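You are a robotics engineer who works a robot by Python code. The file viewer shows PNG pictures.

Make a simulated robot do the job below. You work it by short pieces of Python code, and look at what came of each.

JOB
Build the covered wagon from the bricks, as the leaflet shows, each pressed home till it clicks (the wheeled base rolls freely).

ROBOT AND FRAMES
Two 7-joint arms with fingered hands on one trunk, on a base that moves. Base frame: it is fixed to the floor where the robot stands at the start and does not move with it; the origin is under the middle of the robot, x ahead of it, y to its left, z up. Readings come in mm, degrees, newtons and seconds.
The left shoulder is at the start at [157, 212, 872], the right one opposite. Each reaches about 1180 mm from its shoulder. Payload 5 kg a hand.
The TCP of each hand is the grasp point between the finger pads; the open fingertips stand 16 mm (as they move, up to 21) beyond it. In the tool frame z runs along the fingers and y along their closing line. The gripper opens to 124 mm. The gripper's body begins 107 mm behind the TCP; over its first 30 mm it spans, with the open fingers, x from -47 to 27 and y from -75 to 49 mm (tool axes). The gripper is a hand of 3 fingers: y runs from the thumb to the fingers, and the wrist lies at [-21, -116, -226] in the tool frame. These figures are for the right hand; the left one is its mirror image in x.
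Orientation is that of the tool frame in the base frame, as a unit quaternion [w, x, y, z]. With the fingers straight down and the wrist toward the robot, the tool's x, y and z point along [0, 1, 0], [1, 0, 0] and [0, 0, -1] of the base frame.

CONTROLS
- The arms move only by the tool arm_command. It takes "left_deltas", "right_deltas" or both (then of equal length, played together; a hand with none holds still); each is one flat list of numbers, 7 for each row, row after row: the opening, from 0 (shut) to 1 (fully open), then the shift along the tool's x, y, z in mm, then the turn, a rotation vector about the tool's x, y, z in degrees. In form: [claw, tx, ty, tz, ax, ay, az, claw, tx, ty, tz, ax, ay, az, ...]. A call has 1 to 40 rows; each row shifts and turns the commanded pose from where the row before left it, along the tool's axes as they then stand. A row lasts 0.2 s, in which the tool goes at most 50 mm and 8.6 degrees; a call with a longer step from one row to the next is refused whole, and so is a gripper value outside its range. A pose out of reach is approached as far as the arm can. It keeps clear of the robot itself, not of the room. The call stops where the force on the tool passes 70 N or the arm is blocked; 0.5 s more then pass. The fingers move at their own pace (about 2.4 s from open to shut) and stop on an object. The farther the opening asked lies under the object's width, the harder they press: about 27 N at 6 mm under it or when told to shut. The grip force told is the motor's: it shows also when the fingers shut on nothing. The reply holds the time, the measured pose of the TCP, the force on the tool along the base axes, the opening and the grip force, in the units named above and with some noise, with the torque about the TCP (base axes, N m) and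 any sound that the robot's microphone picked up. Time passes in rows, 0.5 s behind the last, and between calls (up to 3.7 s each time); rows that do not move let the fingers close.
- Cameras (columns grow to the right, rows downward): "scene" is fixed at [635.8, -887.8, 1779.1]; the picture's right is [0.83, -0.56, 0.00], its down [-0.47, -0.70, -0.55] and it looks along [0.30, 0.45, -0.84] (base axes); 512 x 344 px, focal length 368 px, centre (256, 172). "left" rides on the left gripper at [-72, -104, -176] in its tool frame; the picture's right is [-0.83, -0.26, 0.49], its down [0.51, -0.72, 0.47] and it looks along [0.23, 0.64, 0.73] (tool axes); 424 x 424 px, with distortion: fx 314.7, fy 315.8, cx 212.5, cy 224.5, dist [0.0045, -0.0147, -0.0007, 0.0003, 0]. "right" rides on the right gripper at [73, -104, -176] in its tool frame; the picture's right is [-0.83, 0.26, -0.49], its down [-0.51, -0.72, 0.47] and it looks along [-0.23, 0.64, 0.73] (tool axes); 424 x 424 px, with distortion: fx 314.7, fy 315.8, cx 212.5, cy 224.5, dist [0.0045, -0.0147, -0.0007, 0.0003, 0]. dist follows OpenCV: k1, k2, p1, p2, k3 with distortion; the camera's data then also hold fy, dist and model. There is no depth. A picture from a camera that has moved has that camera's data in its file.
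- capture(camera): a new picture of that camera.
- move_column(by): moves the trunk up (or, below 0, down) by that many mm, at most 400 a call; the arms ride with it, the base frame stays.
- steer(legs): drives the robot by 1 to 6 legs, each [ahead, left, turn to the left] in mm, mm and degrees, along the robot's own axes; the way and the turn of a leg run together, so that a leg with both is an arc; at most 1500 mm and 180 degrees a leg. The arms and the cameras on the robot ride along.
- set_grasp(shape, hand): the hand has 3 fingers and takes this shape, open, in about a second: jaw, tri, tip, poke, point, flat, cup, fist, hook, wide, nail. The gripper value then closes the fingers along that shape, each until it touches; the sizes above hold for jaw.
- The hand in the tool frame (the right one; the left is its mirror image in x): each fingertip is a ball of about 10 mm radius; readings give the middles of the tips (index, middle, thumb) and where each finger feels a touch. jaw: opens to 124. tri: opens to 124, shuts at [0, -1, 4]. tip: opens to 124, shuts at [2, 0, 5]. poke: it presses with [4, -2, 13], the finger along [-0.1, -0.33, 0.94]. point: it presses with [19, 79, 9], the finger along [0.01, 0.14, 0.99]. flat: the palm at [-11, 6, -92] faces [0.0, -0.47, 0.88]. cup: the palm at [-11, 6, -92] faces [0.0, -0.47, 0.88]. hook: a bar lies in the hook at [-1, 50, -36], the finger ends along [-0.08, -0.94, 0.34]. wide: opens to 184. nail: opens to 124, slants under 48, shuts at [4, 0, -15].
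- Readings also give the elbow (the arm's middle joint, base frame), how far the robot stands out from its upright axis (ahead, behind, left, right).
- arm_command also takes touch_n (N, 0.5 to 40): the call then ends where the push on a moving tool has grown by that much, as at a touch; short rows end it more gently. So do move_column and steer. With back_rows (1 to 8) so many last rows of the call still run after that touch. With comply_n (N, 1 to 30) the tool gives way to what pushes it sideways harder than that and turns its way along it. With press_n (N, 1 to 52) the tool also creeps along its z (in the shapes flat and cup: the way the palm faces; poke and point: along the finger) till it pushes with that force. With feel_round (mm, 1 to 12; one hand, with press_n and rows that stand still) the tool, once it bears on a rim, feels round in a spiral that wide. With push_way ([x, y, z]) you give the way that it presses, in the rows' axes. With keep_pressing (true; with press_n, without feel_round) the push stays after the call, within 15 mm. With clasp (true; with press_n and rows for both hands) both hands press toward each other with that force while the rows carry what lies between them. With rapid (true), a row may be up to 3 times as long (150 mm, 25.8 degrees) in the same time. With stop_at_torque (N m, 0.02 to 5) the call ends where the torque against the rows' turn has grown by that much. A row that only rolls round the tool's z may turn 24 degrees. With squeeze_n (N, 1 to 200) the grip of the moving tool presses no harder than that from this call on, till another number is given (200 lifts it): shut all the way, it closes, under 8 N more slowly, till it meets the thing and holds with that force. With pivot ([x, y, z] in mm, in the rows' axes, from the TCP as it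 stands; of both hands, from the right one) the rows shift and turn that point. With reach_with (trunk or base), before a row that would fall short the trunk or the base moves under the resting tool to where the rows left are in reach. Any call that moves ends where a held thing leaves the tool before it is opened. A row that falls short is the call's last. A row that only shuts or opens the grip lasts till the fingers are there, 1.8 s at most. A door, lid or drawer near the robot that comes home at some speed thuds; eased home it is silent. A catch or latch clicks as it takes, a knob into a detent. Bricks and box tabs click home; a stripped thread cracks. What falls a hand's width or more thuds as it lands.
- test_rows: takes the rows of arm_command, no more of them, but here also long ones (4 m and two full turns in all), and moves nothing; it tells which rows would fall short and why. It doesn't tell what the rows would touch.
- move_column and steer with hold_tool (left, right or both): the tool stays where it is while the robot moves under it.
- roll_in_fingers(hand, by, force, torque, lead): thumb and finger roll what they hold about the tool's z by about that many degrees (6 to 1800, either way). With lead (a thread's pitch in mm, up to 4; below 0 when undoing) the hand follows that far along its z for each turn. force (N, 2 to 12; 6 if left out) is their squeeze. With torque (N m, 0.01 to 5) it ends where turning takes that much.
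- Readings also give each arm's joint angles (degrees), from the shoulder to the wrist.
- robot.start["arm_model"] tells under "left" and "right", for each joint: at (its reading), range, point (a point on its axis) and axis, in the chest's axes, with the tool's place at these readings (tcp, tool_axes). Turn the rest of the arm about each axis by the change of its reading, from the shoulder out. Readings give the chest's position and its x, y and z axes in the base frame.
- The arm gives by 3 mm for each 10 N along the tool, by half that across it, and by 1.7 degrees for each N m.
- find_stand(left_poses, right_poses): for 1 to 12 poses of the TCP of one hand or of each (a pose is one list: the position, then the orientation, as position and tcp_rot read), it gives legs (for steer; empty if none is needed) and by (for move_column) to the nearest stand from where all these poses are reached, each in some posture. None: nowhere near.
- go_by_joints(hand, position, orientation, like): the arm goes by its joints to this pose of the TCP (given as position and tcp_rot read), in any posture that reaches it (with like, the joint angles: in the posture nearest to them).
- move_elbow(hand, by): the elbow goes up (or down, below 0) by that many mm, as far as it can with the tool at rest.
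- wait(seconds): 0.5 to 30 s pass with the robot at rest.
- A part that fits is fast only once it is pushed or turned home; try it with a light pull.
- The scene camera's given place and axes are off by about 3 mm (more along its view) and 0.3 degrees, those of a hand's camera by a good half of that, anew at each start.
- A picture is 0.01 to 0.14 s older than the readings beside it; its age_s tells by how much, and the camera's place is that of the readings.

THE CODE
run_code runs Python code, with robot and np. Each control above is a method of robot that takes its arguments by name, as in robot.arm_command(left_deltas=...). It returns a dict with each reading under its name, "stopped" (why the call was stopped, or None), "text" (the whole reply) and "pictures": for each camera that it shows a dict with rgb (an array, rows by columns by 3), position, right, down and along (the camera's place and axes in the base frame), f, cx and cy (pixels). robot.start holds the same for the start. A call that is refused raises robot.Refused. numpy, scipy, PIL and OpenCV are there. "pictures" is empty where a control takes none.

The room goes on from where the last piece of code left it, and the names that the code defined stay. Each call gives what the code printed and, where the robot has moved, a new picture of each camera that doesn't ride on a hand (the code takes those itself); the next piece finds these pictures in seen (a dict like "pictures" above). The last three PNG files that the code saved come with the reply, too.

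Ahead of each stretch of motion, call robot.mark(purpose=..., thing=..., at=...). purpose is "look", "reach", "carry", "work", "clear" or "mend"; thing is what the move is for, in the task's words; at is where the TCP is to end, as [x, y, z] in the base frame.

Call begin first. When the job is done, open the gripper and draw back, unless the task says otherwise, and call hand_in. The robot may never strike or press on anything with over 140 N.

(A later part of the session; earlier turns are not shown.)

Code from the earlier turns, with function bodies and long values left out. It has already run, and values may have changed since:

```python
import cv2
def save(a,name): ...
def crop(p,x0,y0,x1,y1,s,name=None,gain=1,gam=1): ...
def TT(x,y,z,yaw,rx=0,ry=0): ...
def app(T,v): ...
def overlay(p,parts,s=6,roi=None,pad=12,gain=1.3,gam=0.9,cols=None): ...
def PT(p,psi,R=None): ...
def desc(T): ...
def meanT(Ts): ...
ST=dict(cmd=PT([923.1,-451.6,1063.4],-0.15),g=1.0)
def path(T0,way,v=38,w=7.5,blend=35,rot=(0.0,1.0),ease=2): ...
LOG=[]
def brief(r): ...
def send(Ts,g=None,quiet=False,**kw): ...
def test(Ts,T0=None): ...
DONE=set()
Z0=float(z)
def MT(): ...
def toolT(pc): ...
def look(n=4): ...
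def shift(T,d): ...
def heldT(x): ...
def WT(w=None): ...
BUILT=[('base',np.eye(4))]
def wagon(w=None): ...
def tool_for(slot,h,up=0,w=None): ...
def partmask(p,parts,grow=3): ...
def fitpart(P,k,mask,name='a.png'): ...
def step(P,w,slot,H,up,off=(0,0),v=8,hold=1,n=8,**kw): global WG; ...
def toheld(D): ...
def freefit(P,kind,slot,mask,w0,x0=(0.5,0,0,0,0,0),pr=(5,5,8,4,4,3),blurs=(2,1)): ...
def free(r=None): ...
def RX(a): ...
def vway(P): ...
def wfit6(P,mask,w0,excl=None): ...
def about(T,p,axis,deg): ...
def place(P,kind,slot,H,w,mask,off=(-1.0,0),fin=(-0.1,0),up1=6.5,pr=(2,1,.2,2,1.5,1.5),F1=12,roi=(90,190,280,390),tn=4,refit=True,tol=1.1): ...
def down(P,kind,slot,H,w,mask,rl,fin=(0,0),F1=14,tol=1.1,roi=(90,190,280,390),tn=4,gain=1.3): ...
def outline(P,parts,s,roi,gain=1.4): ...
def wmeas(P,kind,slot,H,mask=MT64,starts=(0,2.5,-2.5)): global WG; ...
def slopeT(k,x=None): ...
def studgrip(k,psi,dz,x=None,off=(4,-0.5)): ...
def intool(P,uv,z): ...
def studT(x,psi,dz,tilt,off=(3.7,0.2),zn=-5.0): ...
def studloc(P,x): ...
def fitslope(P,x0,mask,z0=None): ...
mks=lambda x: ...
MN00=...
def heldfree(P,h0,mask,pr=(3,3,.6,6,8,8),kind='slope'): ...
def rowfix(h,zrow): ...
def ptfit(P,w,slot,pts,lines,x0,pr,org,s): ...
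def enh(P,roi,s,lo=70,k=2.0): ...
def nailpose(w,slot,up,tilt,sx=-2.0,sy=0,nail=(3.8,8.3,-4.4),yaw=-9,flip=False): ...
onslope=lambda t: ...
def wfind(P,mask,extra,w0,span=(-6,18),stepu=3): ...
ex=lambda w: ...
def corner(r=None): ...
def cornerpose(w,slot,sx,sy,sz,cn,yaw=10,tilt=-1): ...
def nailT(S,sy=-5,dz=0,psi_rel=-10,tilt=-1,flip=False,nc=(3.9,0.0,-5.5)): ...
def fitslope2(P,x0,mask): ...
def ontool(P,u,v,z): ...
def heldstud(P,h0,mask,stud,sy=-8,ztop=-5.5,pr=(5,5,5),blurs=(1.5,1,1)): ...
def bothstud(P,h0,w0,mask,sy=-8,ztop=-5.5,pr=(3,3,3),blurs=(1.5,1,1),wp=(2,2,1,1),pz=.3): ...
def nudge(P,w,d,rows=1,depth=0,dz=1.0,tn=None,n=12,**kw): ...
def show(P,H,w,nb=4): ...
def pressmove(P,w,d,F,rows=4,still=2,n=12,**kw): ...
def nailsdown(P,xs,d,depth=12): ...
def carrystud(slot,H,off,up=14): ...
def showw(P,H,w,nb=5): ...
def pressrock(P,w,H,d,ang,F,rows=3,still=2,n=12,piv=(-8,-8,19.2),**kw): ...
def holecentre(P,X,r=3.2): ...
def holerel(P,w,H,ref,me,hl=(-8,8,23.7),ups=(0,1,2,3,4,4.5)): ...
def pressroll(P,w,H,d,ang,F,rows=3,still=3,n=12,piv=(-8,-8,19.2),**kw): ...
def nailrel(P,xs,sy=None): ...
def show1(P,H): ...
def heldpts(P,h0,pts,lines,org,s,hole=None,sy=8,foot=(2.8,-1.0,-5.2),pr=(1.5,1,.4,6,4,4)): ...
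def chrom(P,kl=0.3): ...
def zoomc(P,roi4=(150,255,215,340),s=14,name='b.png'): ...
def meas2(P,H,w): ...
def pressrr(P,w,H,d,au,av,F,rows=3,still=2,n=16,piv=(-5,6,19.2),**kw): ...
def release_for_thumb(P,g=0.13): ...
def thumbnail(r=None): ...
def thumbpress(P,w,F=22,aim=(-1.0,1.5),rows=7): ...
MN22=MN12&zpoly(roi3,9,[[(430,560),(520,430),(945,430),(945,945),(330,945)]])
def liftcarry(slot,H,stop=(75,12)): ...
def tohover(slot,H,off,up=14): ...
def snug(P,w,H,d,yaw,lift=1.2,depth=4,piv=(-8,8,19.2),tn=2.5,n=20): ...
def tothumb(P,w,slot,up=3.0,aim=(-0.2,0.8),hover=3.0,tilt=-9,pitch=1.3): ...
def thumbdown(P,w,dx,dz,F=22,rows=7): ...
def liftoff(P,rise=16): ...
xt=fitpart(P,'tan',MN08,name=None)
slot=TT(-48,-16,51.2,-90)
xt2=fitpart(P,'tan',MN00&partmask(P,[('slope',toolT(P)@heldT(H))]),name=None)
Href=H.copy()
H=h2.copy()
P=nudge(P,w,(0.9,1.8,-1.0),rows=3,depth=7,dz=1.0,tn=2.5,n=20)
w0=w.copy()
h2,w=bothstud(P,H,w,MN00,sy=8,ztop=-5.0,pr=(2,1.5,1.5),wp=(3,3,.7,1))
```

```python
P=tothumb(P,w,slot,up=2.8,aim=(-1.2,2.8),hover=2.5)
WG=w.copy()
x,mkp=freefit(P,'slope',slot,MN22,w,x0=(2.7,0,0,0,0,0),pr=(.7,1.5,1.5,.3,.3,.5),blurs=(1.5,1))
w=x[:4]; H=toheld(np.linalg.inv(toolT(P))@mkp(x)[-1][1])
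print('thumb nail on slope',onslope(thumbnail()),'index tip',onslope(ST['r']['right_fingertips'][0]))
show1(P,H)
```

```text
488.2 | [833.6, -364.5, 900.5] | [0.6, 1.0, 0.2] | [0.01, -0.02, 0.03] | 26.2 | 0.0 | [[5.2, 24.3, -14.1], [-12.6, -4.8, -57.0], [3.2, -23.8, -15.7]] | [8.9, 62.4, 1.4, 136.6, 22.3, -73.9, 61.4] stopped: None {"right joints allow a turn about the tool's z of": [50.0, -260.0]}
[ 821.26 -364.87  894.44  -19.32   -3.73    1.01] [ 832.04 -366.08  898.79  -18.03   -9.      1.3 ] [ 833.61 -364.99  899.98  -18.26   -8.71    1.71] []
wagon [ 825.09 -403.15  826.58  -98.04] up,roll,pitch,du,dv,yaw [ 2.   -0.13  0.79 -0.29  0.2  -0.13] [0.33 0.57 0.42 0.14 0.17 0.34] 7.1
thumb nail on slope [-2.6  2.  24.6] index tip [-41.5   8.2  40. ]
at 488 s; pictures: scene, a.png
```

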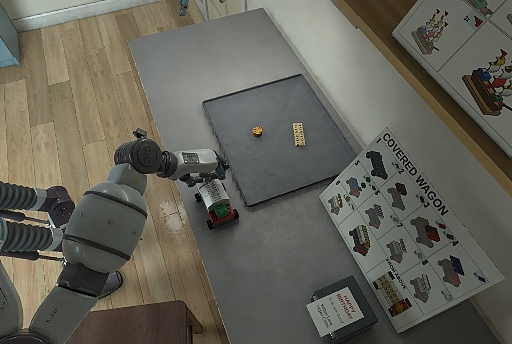

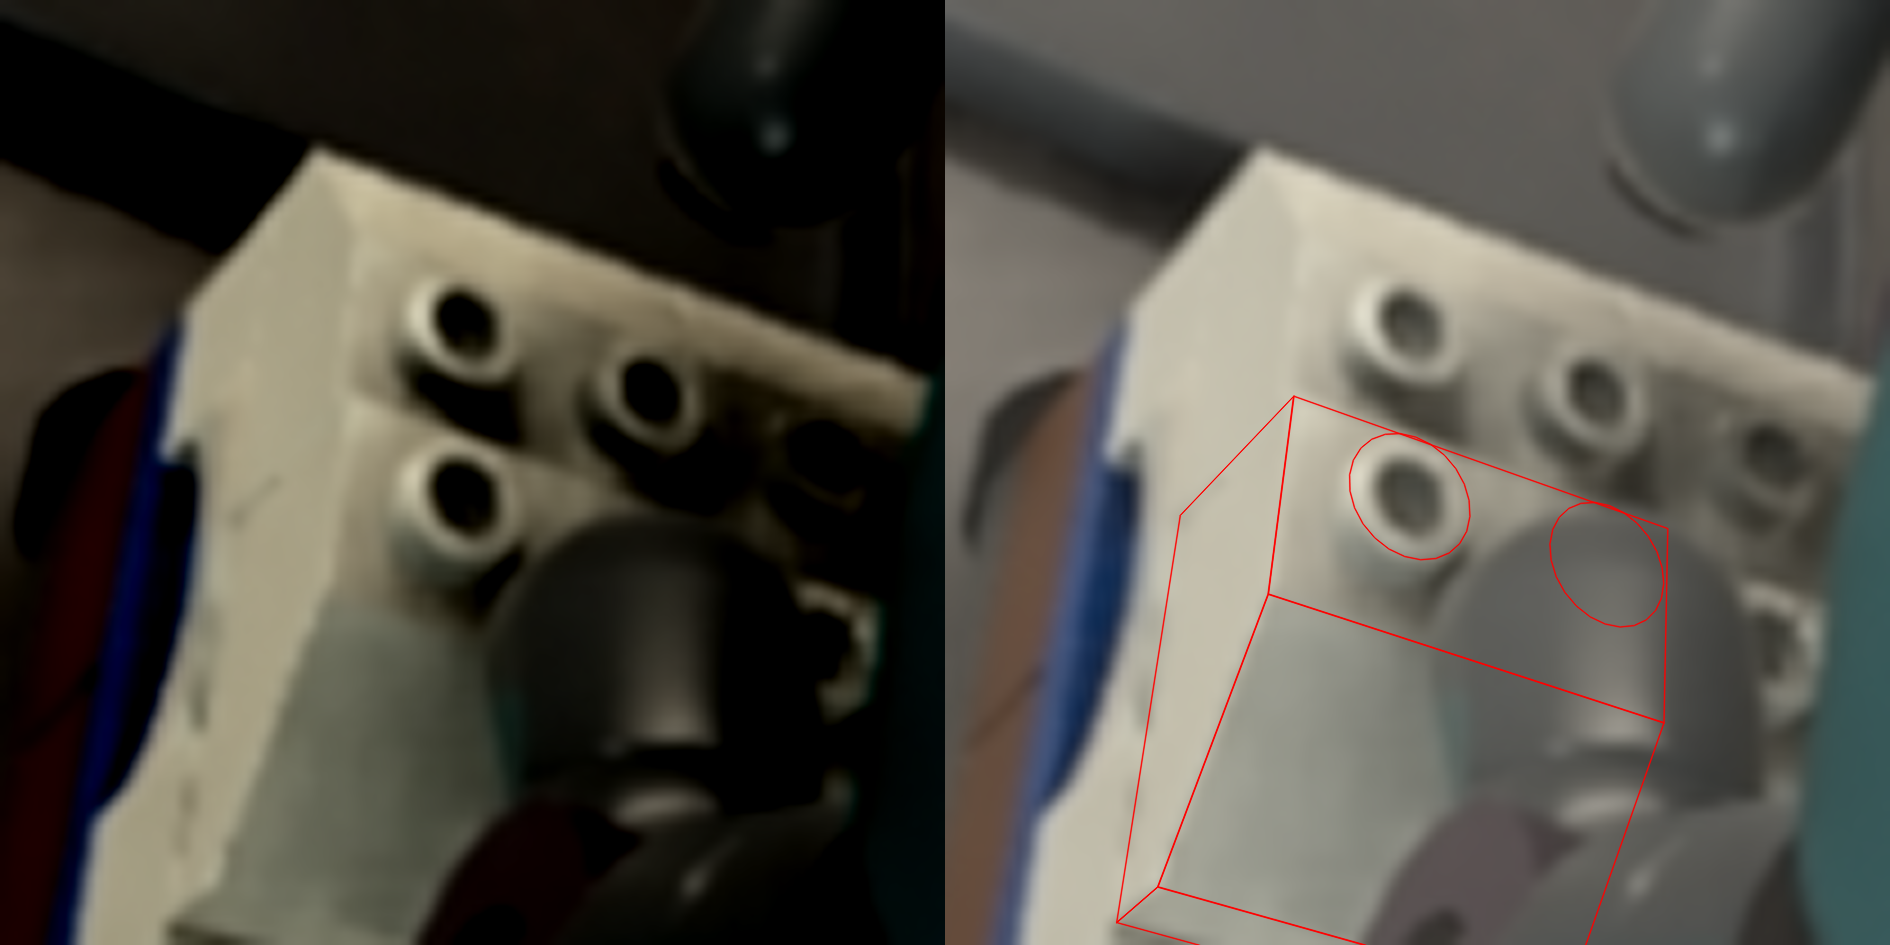

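```python
P=thumbdown(P,w,(0.2,0.6),1.5,F=22,rows=7)
show1(P,toheld(np.linalg.inv(toolT(P))@WT(w)@slot))
```

```text
thumb nail [-3.4  3.2 23.7] [-0.5, 0.4, 0.5] None
490.6 | [832.8, -363.2, 895.1] | [-3.9, 0.8, 24.8] | [0.09, 0.41, 0.03] | 27.6 | 0.1 | [[5.2, 24.3, -14.1], [-12.6, -4.8, -57.0], [3.3, -22.7, -18.0]] | [8.8, 62.0, 1.0, 136.2, 21.9, -73.4, 61.1] stopped: None {'left_mean force': [0.0, -0.02, 0.15], 'right_mean force': [-4.04, 0.42, 17.05], 'right_touch': [None, None, [-2.4, -16.9, -8.2]], "right joints allow a turn about the tool's z of": [50.0, -260.0]}
touch on slope [None, None, array([ 1.7,  8.5, 24. ])] HEARD None
at 491 s; pictures: scene, a.png
```

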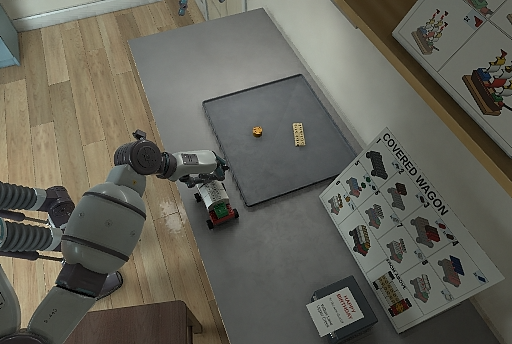

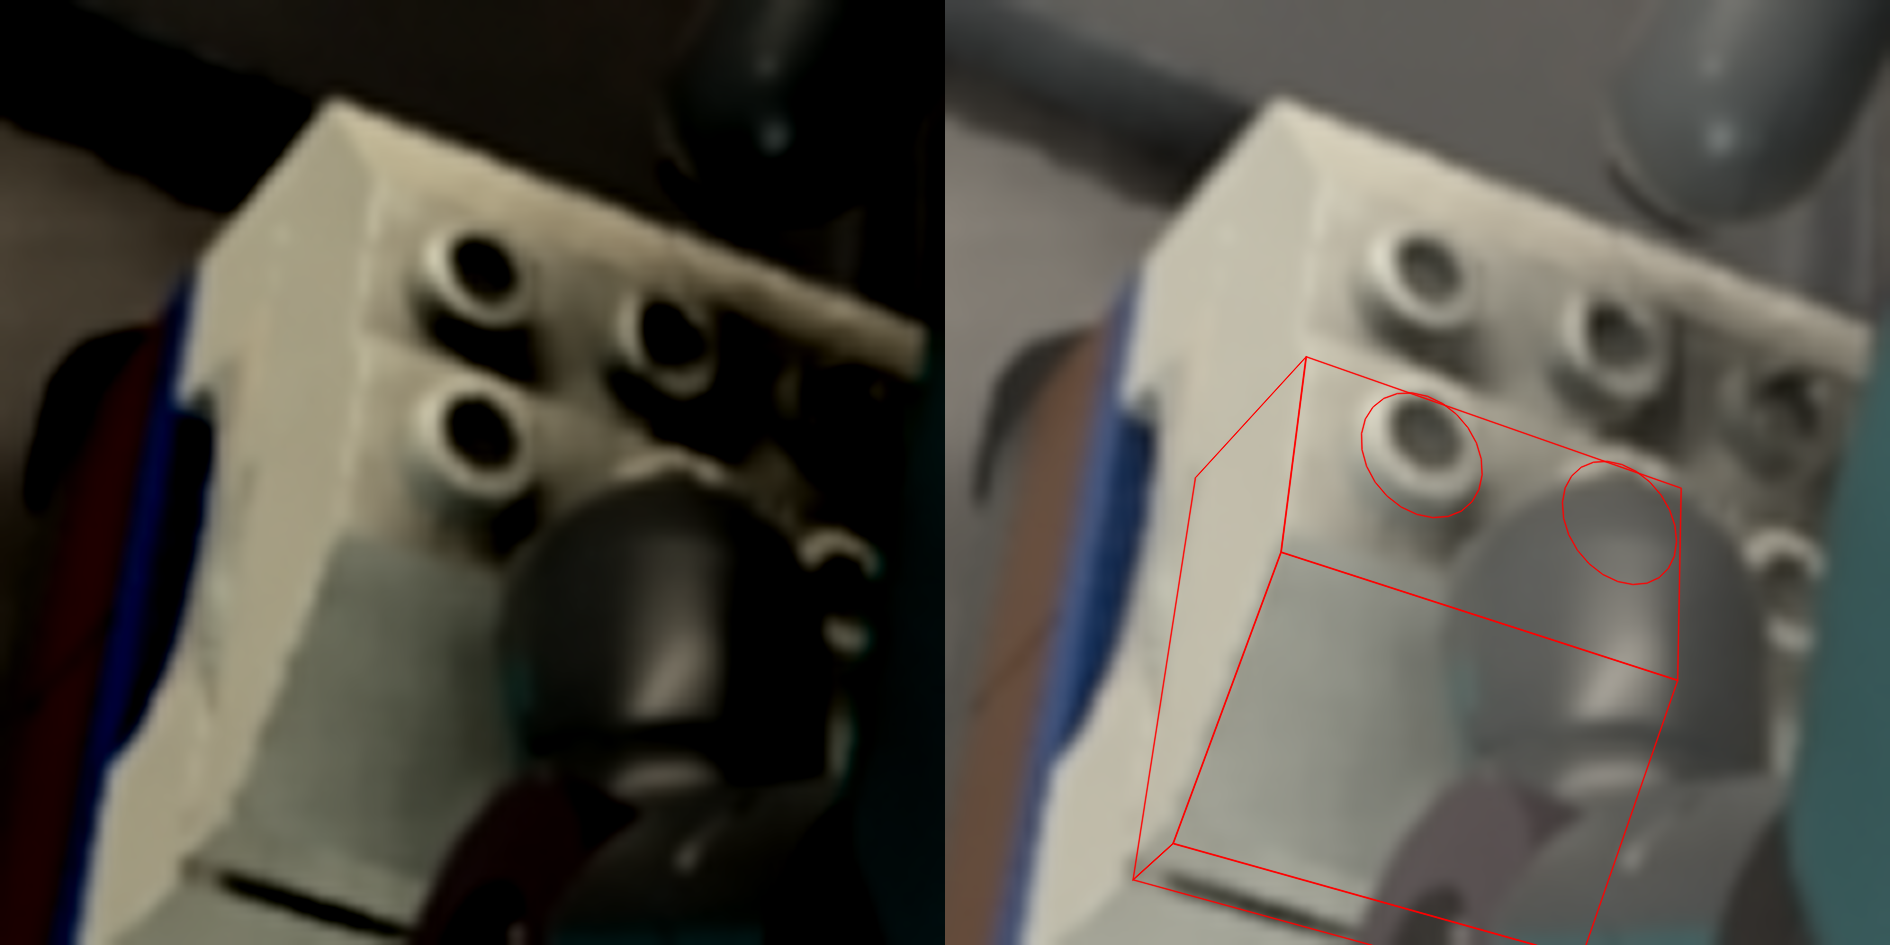

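```python
P=look(24)
x,mkp=freefit(P,'slope',slot,MN22,w,x0=(2.5,0,0,0,0,0),pr=(2,3,3,.3,.3,.5),blurs=(2,1.5,1))
w=x[:4]; H=toheld(np.linalg.inv(toolT(P))@mkp(x)[-1][1])
print(P['read'][:3,3],toolT(P)[:3,3].round(1))
r=robot.wait(seconds=0.5); ST['r']=r; brief(r)
for t in [LOG[-1]['right_touch'][2],r['right_touch'][2]]:
    print('touch in the slope\'s own frame',(np.linalg.inv(heldT(H))@[*t,1])[:3].round(1))
print('nail edge',(np.linalg.inv(heldT(H))@[*thumbnail(),1])[:3].round(1))
roi5=(140,250,250,360)
save(np.hstack([enh(P,roi5,8,lo=40,k=1.7),overlay(P,[('slope',toolT(P)@heldT(H))]+wagon(w)[-5:],8,roi=roi5,gain=1.3,cols=[(255,0,0)]+[(0,255,255)]*5)]),'a.png')
```

```text
wagon [ 824.69 -402.18  827.14  -98.07] up,roll,pitch,du,dv,yaw [ 1.9   0.59  1.11 -0.61  0.47 -0.21] [0.27 0.48 0.31 0.14 0.16 0.3 ] 7.9
[ 832.8 -363.2  895.1] [ 831.  -364.7  896.2]
491.4 | [832.2, -364.7, 896.0] | [-1.5, 0.0, 28.0] | [0.11, 0.51, -0.04] | 28.5 | 0.0 | [[5.2, 24.3, -14.1], [-12.6, -4.8, -57.0], [3.1, -22.4, -16.9]] | [8.8, 62.1, 1.2, 136.2, 22.2, -73.5, 61.1] stopped: None {'left_mean force': [0.21, -0.2, -0.29], 'right_mean force': [-2.25, 0.38, 28.0], 'right_touch': [None, None, [-1.8, -18.3, -5.6]]}
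touch in the slope's own frame [ 1.4  9.6 21.7]
touch in the slope's own frame [ 2.3  8.9 18.9]
nail edge [-1.4  3.6 19.9]
at 491 s; pictures: scene, a.png
```

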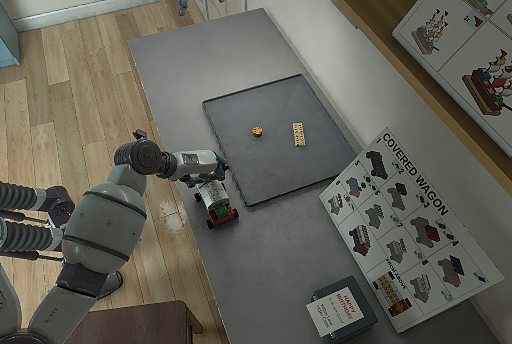

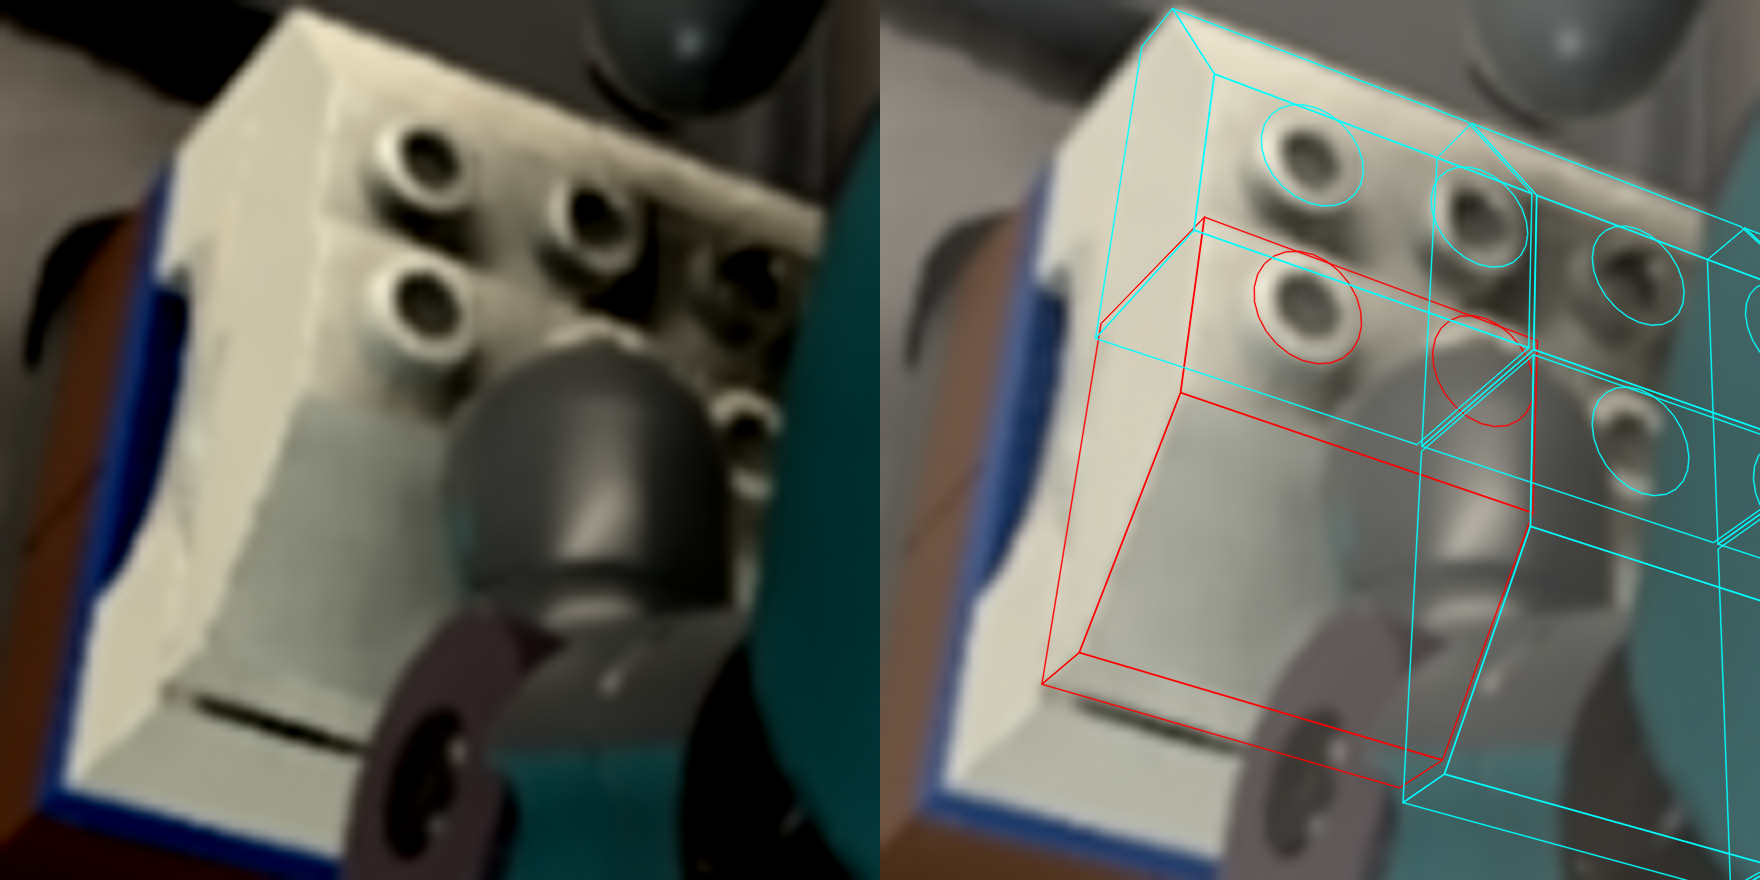

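```python
robot.mark(purpose="work",thing="white slope",at=[832,-364,892])
P=pressrr(P,w,H,(0,0,0),0,-4.0,23,rows=4,still=3,piv=(0,6,19.2),push_way=vway(P))
r=ST['r']; print('HEARD',r.get('heard'))
x,mkp=freefit(P,'slope',slot,MN22,w,x0=(1,0,0,0,0,0),pr=(2,3,3,.3,.3,.5),blurs=(2,1.5,1))
w=x[:4]; H=toheld(np.linalg.inv(toolT(P))@mkp(x)[-1][1])
print([None if t is None else (np.linalg.inv(heldT(H))@[*t,1])[:3].round(1) for t in r['right_touch']])
save(np.hstack([enh(P,roi5,8,lo=40,k=1.7),overlay(P,[('slope',toolT(P)@heldT(H))]+wagon(w)[-5:],8,roi=roi5,gain=1.3,cols=[(255,0,0)]+[(0,255,255)]*5)]),'a.png')
```

```text
493.3 | [830.0, -364.1, 885.7] | [-6.9, 0.3, 17.0] | [0.14, 0.04, 0.2] | 34.9 | 0.1 | [[4.4, 26.1, -13.2], [-12.6, -4.8, -57.0], [2.0, -28.0, -19.5]] | [10.4, 61.6, -2.5, 136.3, 17.8, -75.4, 60.1] stopped: None {'left_mean force': [0.26, -0.13, -0.02], 'right_mean force': [-7.4, 1.08, 13.88], 'right_touch': [[-2.2, 18.8, -6.0], None, [10.2, -20.1, -10.2]], "right joints allow a turn about the tool's z of": [50.0, -270.0]}
[ 830.72 -364.88  887.24  -16.83   -9.58   -2.23]
HEARD None
wagon [ 824.6  -401.62  827.57  -99.05] up,roll,pitch,du,dv,yaw [ 1.11  2.07  0.   -0.21  0.47  0.72] [0.25 0.59 0.44 0.22 0.17 0.25] 7.7
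[array([-33.2,  15.8,  15.3]), None, array([ 3.5, -2.5, 13.8])]
at 495 s; pictures: scene, a.png
```

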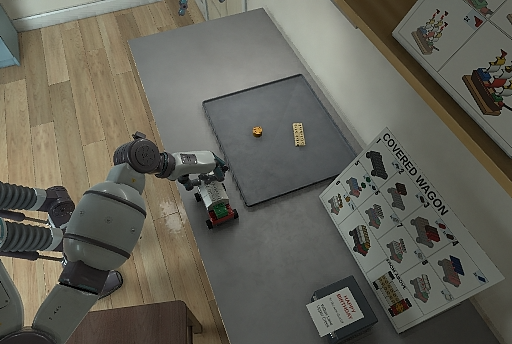

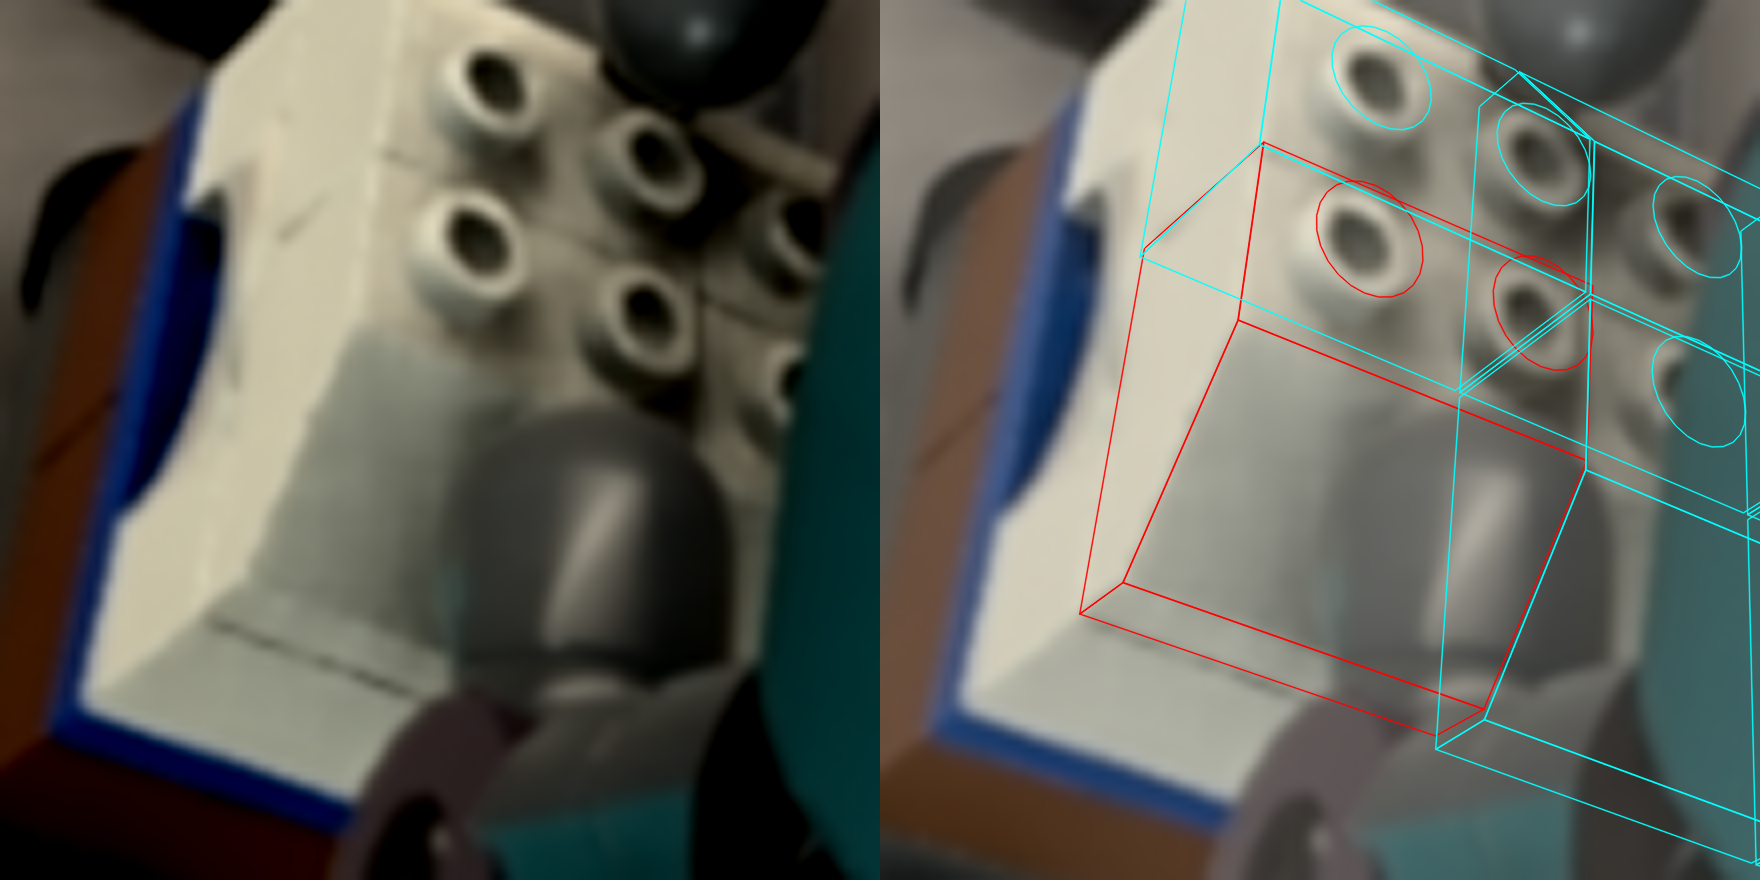

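```python
robot.mark(purpose="mend",thing="white slope",at=[833,-364,900])
F=ST['r']['right_contact_force']; cur=meanT([toolT(P),P['read']]); d=np.array([F[0]*.15,F[1]*.15,F[2]/2.3])
ST['cmd']=shift(cur,-d); vv=WT(w)[:3,:3]
Ts=[shift(cur,-d*.4),shift(cur,[0,0,2]),shift(cur,[0,0,6]),shift(cur,[0,0,10]),shift(cur,[0,0,13]),shift(cur,[0,0,13])]
r=send(Ts,g=0.22); P=look(24); ST['cmd']=toolT(P); print('free',free(),'HEARD',r.get('heard'))
w=wfind(P,MN22,lambda w1:[('slope',WT(w1)@slot)],[824.6,-401.6,826.5,-98.7],span=(-3,3))
x,mkp=freefit(P,'slope',slot,MN22,w,x0=(0.5,0,0,0,0,0),pr=(2,2,2,.2,.2,.3),blurs=(1.5,1))
w=x[:4]; H=toheld(np.linalg.inv(toolT(P))@mkp(x)[-1][1])
print('thumb nail on slope',onslope(thumbnail()))
roi5=(135,250,255,380)
save(np.hstack([enh(P,roi5,8,lo=60,k=1.9),overlay(P,[('slope',WT(w)@slot)]+wagon(w)[-5:],8,roi=roi5,gain=1.2,cols=[(255,0,0)]+[(0,255,255)]*5)]),'a.png')
```

```text
496.4 | [831.6, -366.7, 898.5] | [-0.4, -0.7, -0.2] | [0.01, 0.03, -0.06] | 27.2 | 0.0 | [[3.4, 22.9, -15.2], [-12.6, -4.8, -57.0], [1.9, -25.0, -16.0]] | [11.2, 62.1, -1.8, 137.3, 19.0, -77.3, 60.0] stopped: None {"right joints allow a turn about the tool's z of": [40.0, -260.0]}
free True HEARD None
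[(7.0, [825.0, -401.3]), (7.2, [825.0, -401.3]), (7.8, [825.0, -401.3])]
wagon [ 824.91 -401.28  827.63  -99.35] up,roll,pitch,du,dv,yaw [ 0.02 -0.85 -0.16 -0.04 -0.23  0.26] [0.27 0.62 0.49 0.12 0.14 0.24] 7.1
thumb nail on slope [ 1.   6.2 22. ]
at 496 s; pictures: scene, a.png
```

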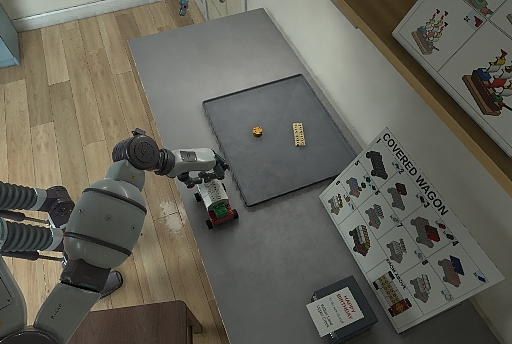

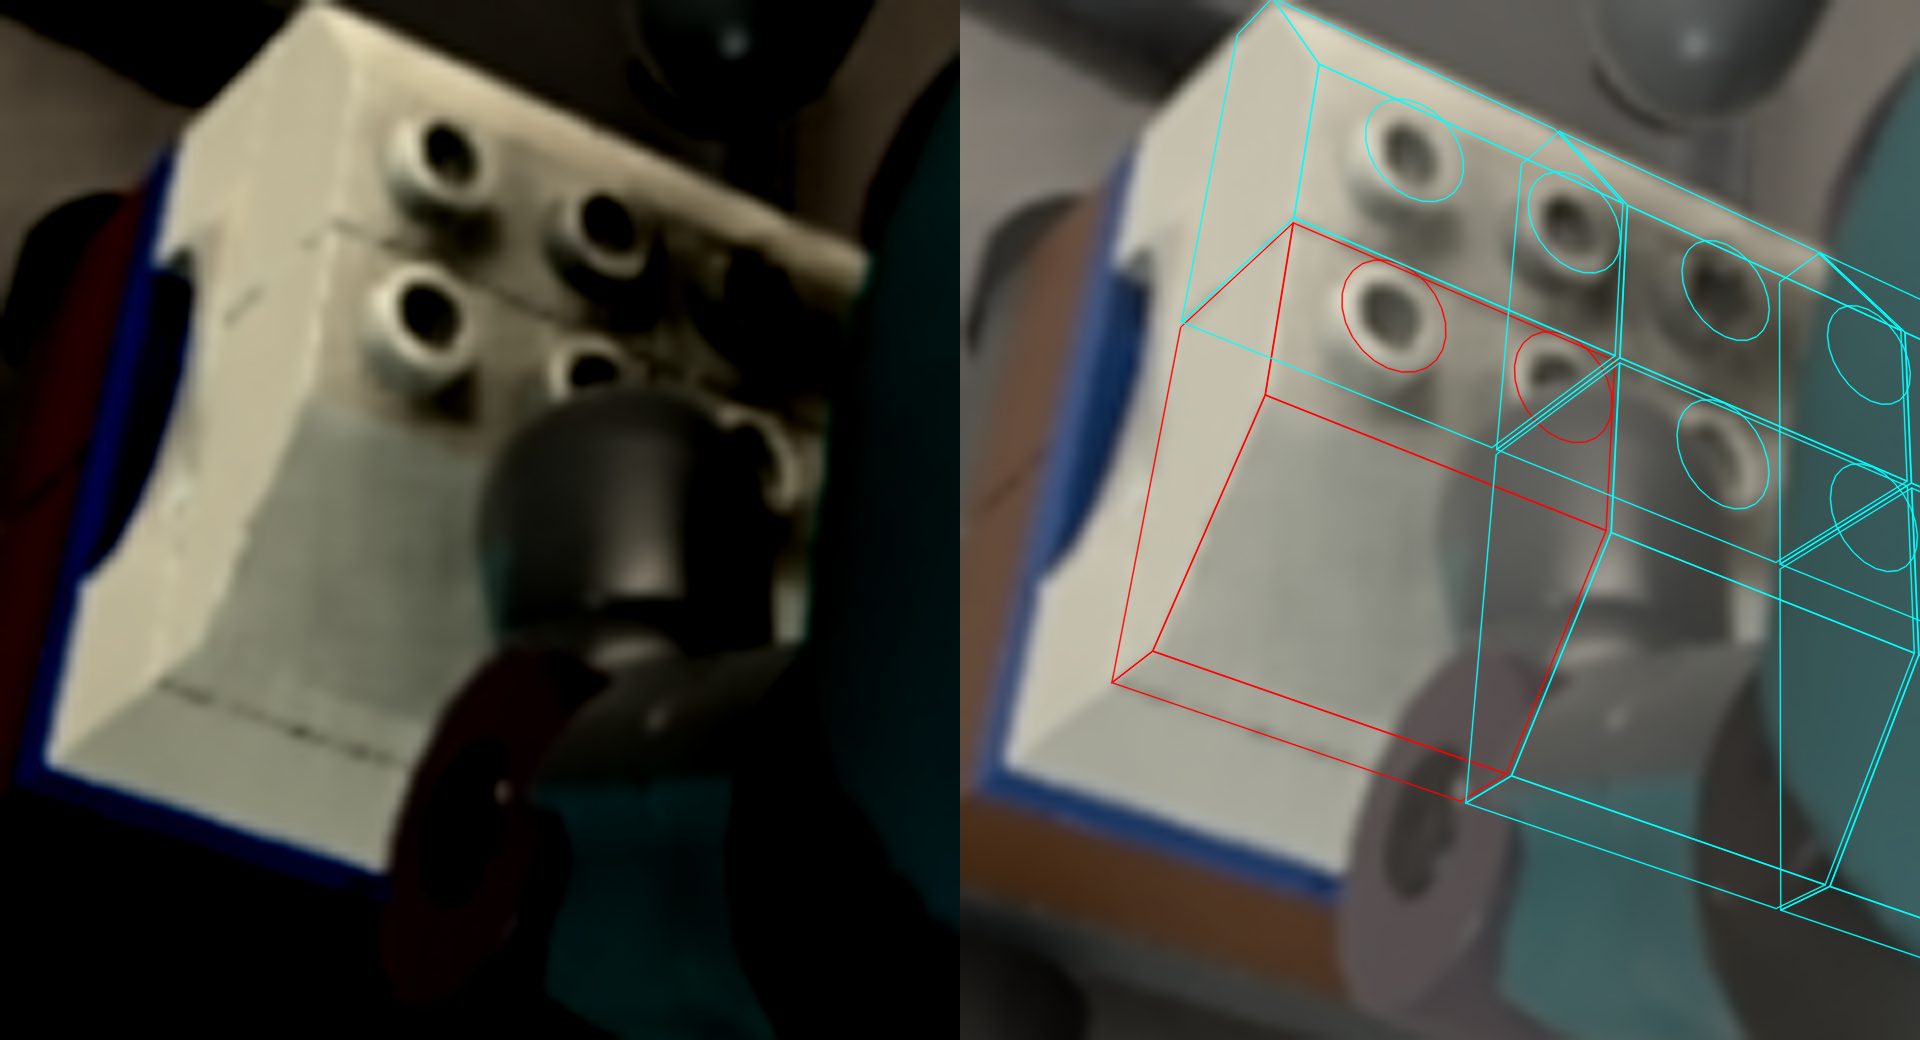

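```python
robot.mark(purpose="work",thing="white slope",at=[836,-367,892])
P=thumbdown(P,w,(-4.0,0.8),1.2,F=26,rows=7)
x,mkp=freefit(P,'slope',slot,MN22,w,x0=(0.2,0,0,0,0,0),pr=(2,2,2,.2,.2,.3),blurs=(1.5,1))
w=x[:4]; H=toheld(np.linalg.inv(toolT(P))@mkp(x)[-1][1])
print([None if t is None else (np.linalg.inv(heldT(H))@[*t,1])[:3].round(1) for t in ST['r']['right_touch']])
save(np.hstack([enh(P,roi5,8,lo=60,k=1.9),overlay(P,[('slope',WT(w)@slot)]+wagon(w)[-5:],8,roi=roi5,gain=1.2,cols=[(255,0,0)]+[(0,255,255)]*5)]),'a.png')
```

```text
thumb nail [-2.6  8.7 20.8] [-0.5, 0.0, -0.1] None
499.2 | [834.1, -366.9, 889.7] | [-7.1, 1.0, 28.1] | [0.43, 0.4, 0.08] | 28.4 | 0.0 | [[3.4, 22.9, -15.2], [-12.6, -4.8, -57.0], [2.7, -22.6, -19.1]] | [11.4, 61.4, -2.4, 135.9, 19.0, -75.9, 59.4] stopped: None {'left_mean force': [-0.08, -0.06, -0.1], 'right_mean force': [-6.92, 1.03, 17.79], 'right_touch': [None, None, [8.7, -19.8, -10.1]], "right joints allow a turn about the tool's z of": [50.0, -270.0], 'heard': 'click'}
touch on slope [None, None, array([-0.9, -0.7, 18.1])] HEARD click
wagon [ 826.46 -399.71  827.69  -99.59] up,roll,pitch,du,dv,yaw [-1.24  0.27  1.78  0.03 -0.06  0.03] [0.59 1.04 0.87 0.16 0.17 0.27] 7.7
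[None, None, array([ 0.4,  0.6, 19.3])]
at 499 s; pictures: scene, a.png
```

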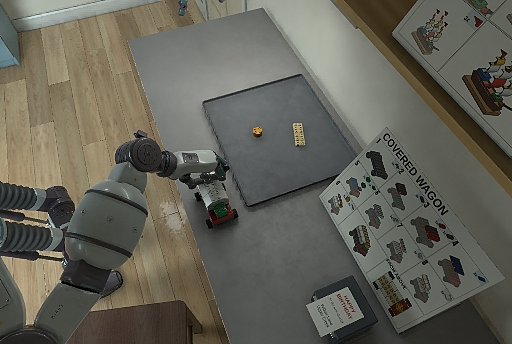

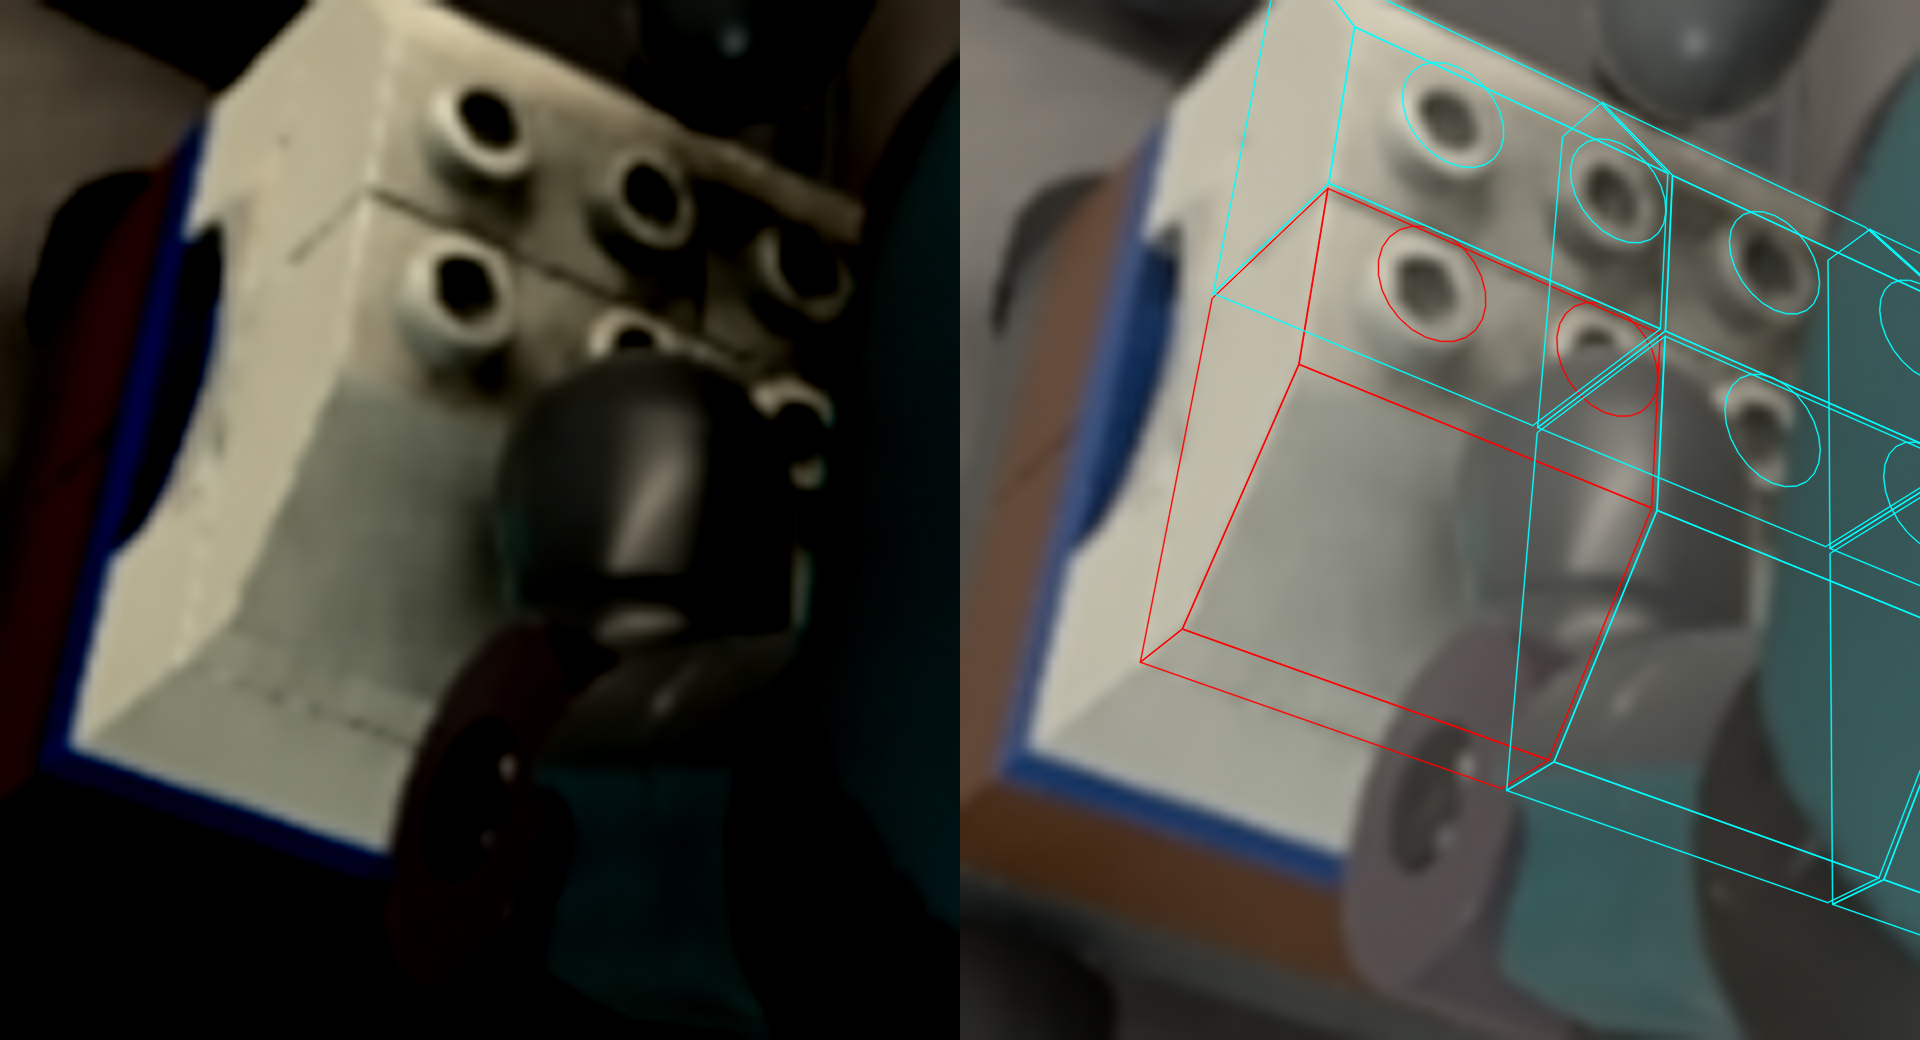

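```python
BUILT.append(('slope',slot)); DONE.add('s2')
w=wfind(P,MN22,None,[826.2,-399.9,827.0,-99.5],span=(-3,3)); WG=w.copy(); print(w.round(2))
def plateT(S,dz,tilt=-0.7,sx=0,nc=(3.6,-0.3,-5.3)):
    c=app(S,np.array([sx,0,dz])); hd=np.degrees(np.arctan2(S[1,0],S[0,0]))
    T=PT([0,0,0],hd-100)@RX(tilt); T[:3,3]=c-T[:3,:3]@np.array(nc); return T
St=TT(xt2[0],xt2[1],Z0+0.8,xt2[2]); T1=plateT(St,24); print(desc(T1))
cur=shift(toolT(P),[0,0,20]); p0=cur[:3,3]; p1=T1[:3,3]
Ts=path(cur,[[p0[0]+70,p0[1]+10,918],[p1[0]-10,p1[1],865],T1],blend=25,rot=(0.05,0.92))
t=test(Ts+[shift(T1,[0,0,-28])],cur); print(t[:200]); assert t.startswith('every row')
liftoff(P,20); ST['thing']='tan plate'
robot.mark(purpose="reach",thing="tan plate",at=plateT(St,0)[:3,3].round().tolist())
p0=ST['cmd'][:3,3]
Ts=path(ST['cmd'],[[p0[0]+70,p0[1]+10,918],[p1[0]-10,p1[1],865],T1],blend=25,rot=(0.05,0.92))
r=send(Ts+[Ts[-1]],g=0.29); P=look(10); print(desc(T1),desc(toolT(P)),r['right_elbow'])
save(np.hstack([crop(P,0,0,424,424,2,gain=1.3),cv2.resize(overlay(P,[('p26',St)],4,roi=(90,190,300,400),gain=1.3),(848,848))]),'a.png')
```

```text
[(6.7, [826.5, -399.7]), (6.9, [826.4, -399.7]), (7.0, [826.6, -399.9])]
[ 826.48 -399.74  827.61  -99.56]
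[1196.68 -324.02  823.76  -40.87   -0.7     0.  ]
every row is in reach
right fingertips at the last pose, as now bent (base frame): [[1218.0, -341.0, 777.0], [1185.0, -334.0, 818.0], [1182.0, -311.0, 780.0]]
[835.3, -368.0, 907.5] [1.1, 0.2, -0.3] None None [12.2, 62.3, -1.0, 137.2, 20.7, -77.9, 59.0]
503.8 | [1197.8, -326.2, 823.3] | [0.3, -0.5, 0.2] | [0.0, -0.02, -0.02] | 36.3 | 0.0 | [[4.0, 28.5, -14.5], [-12.6, -4.8, -57.0], [3.9, -29.2, -16.1]] | [66.7, 26.0, -29.3, 73.5, 6.5, -82.6, 57.0] stopped: None {"right joints allow a turn about the tool's z of": [80.0, -120.0]}
[1196.68 -324.02  823.76  -40.87   -0.7     0.  ] [1197.12 -326.48  822.74  -40.91   -1.24   -0.57] [672.3, -376.3, 973.5]
at 504 s; pictures: scene, a.png
```

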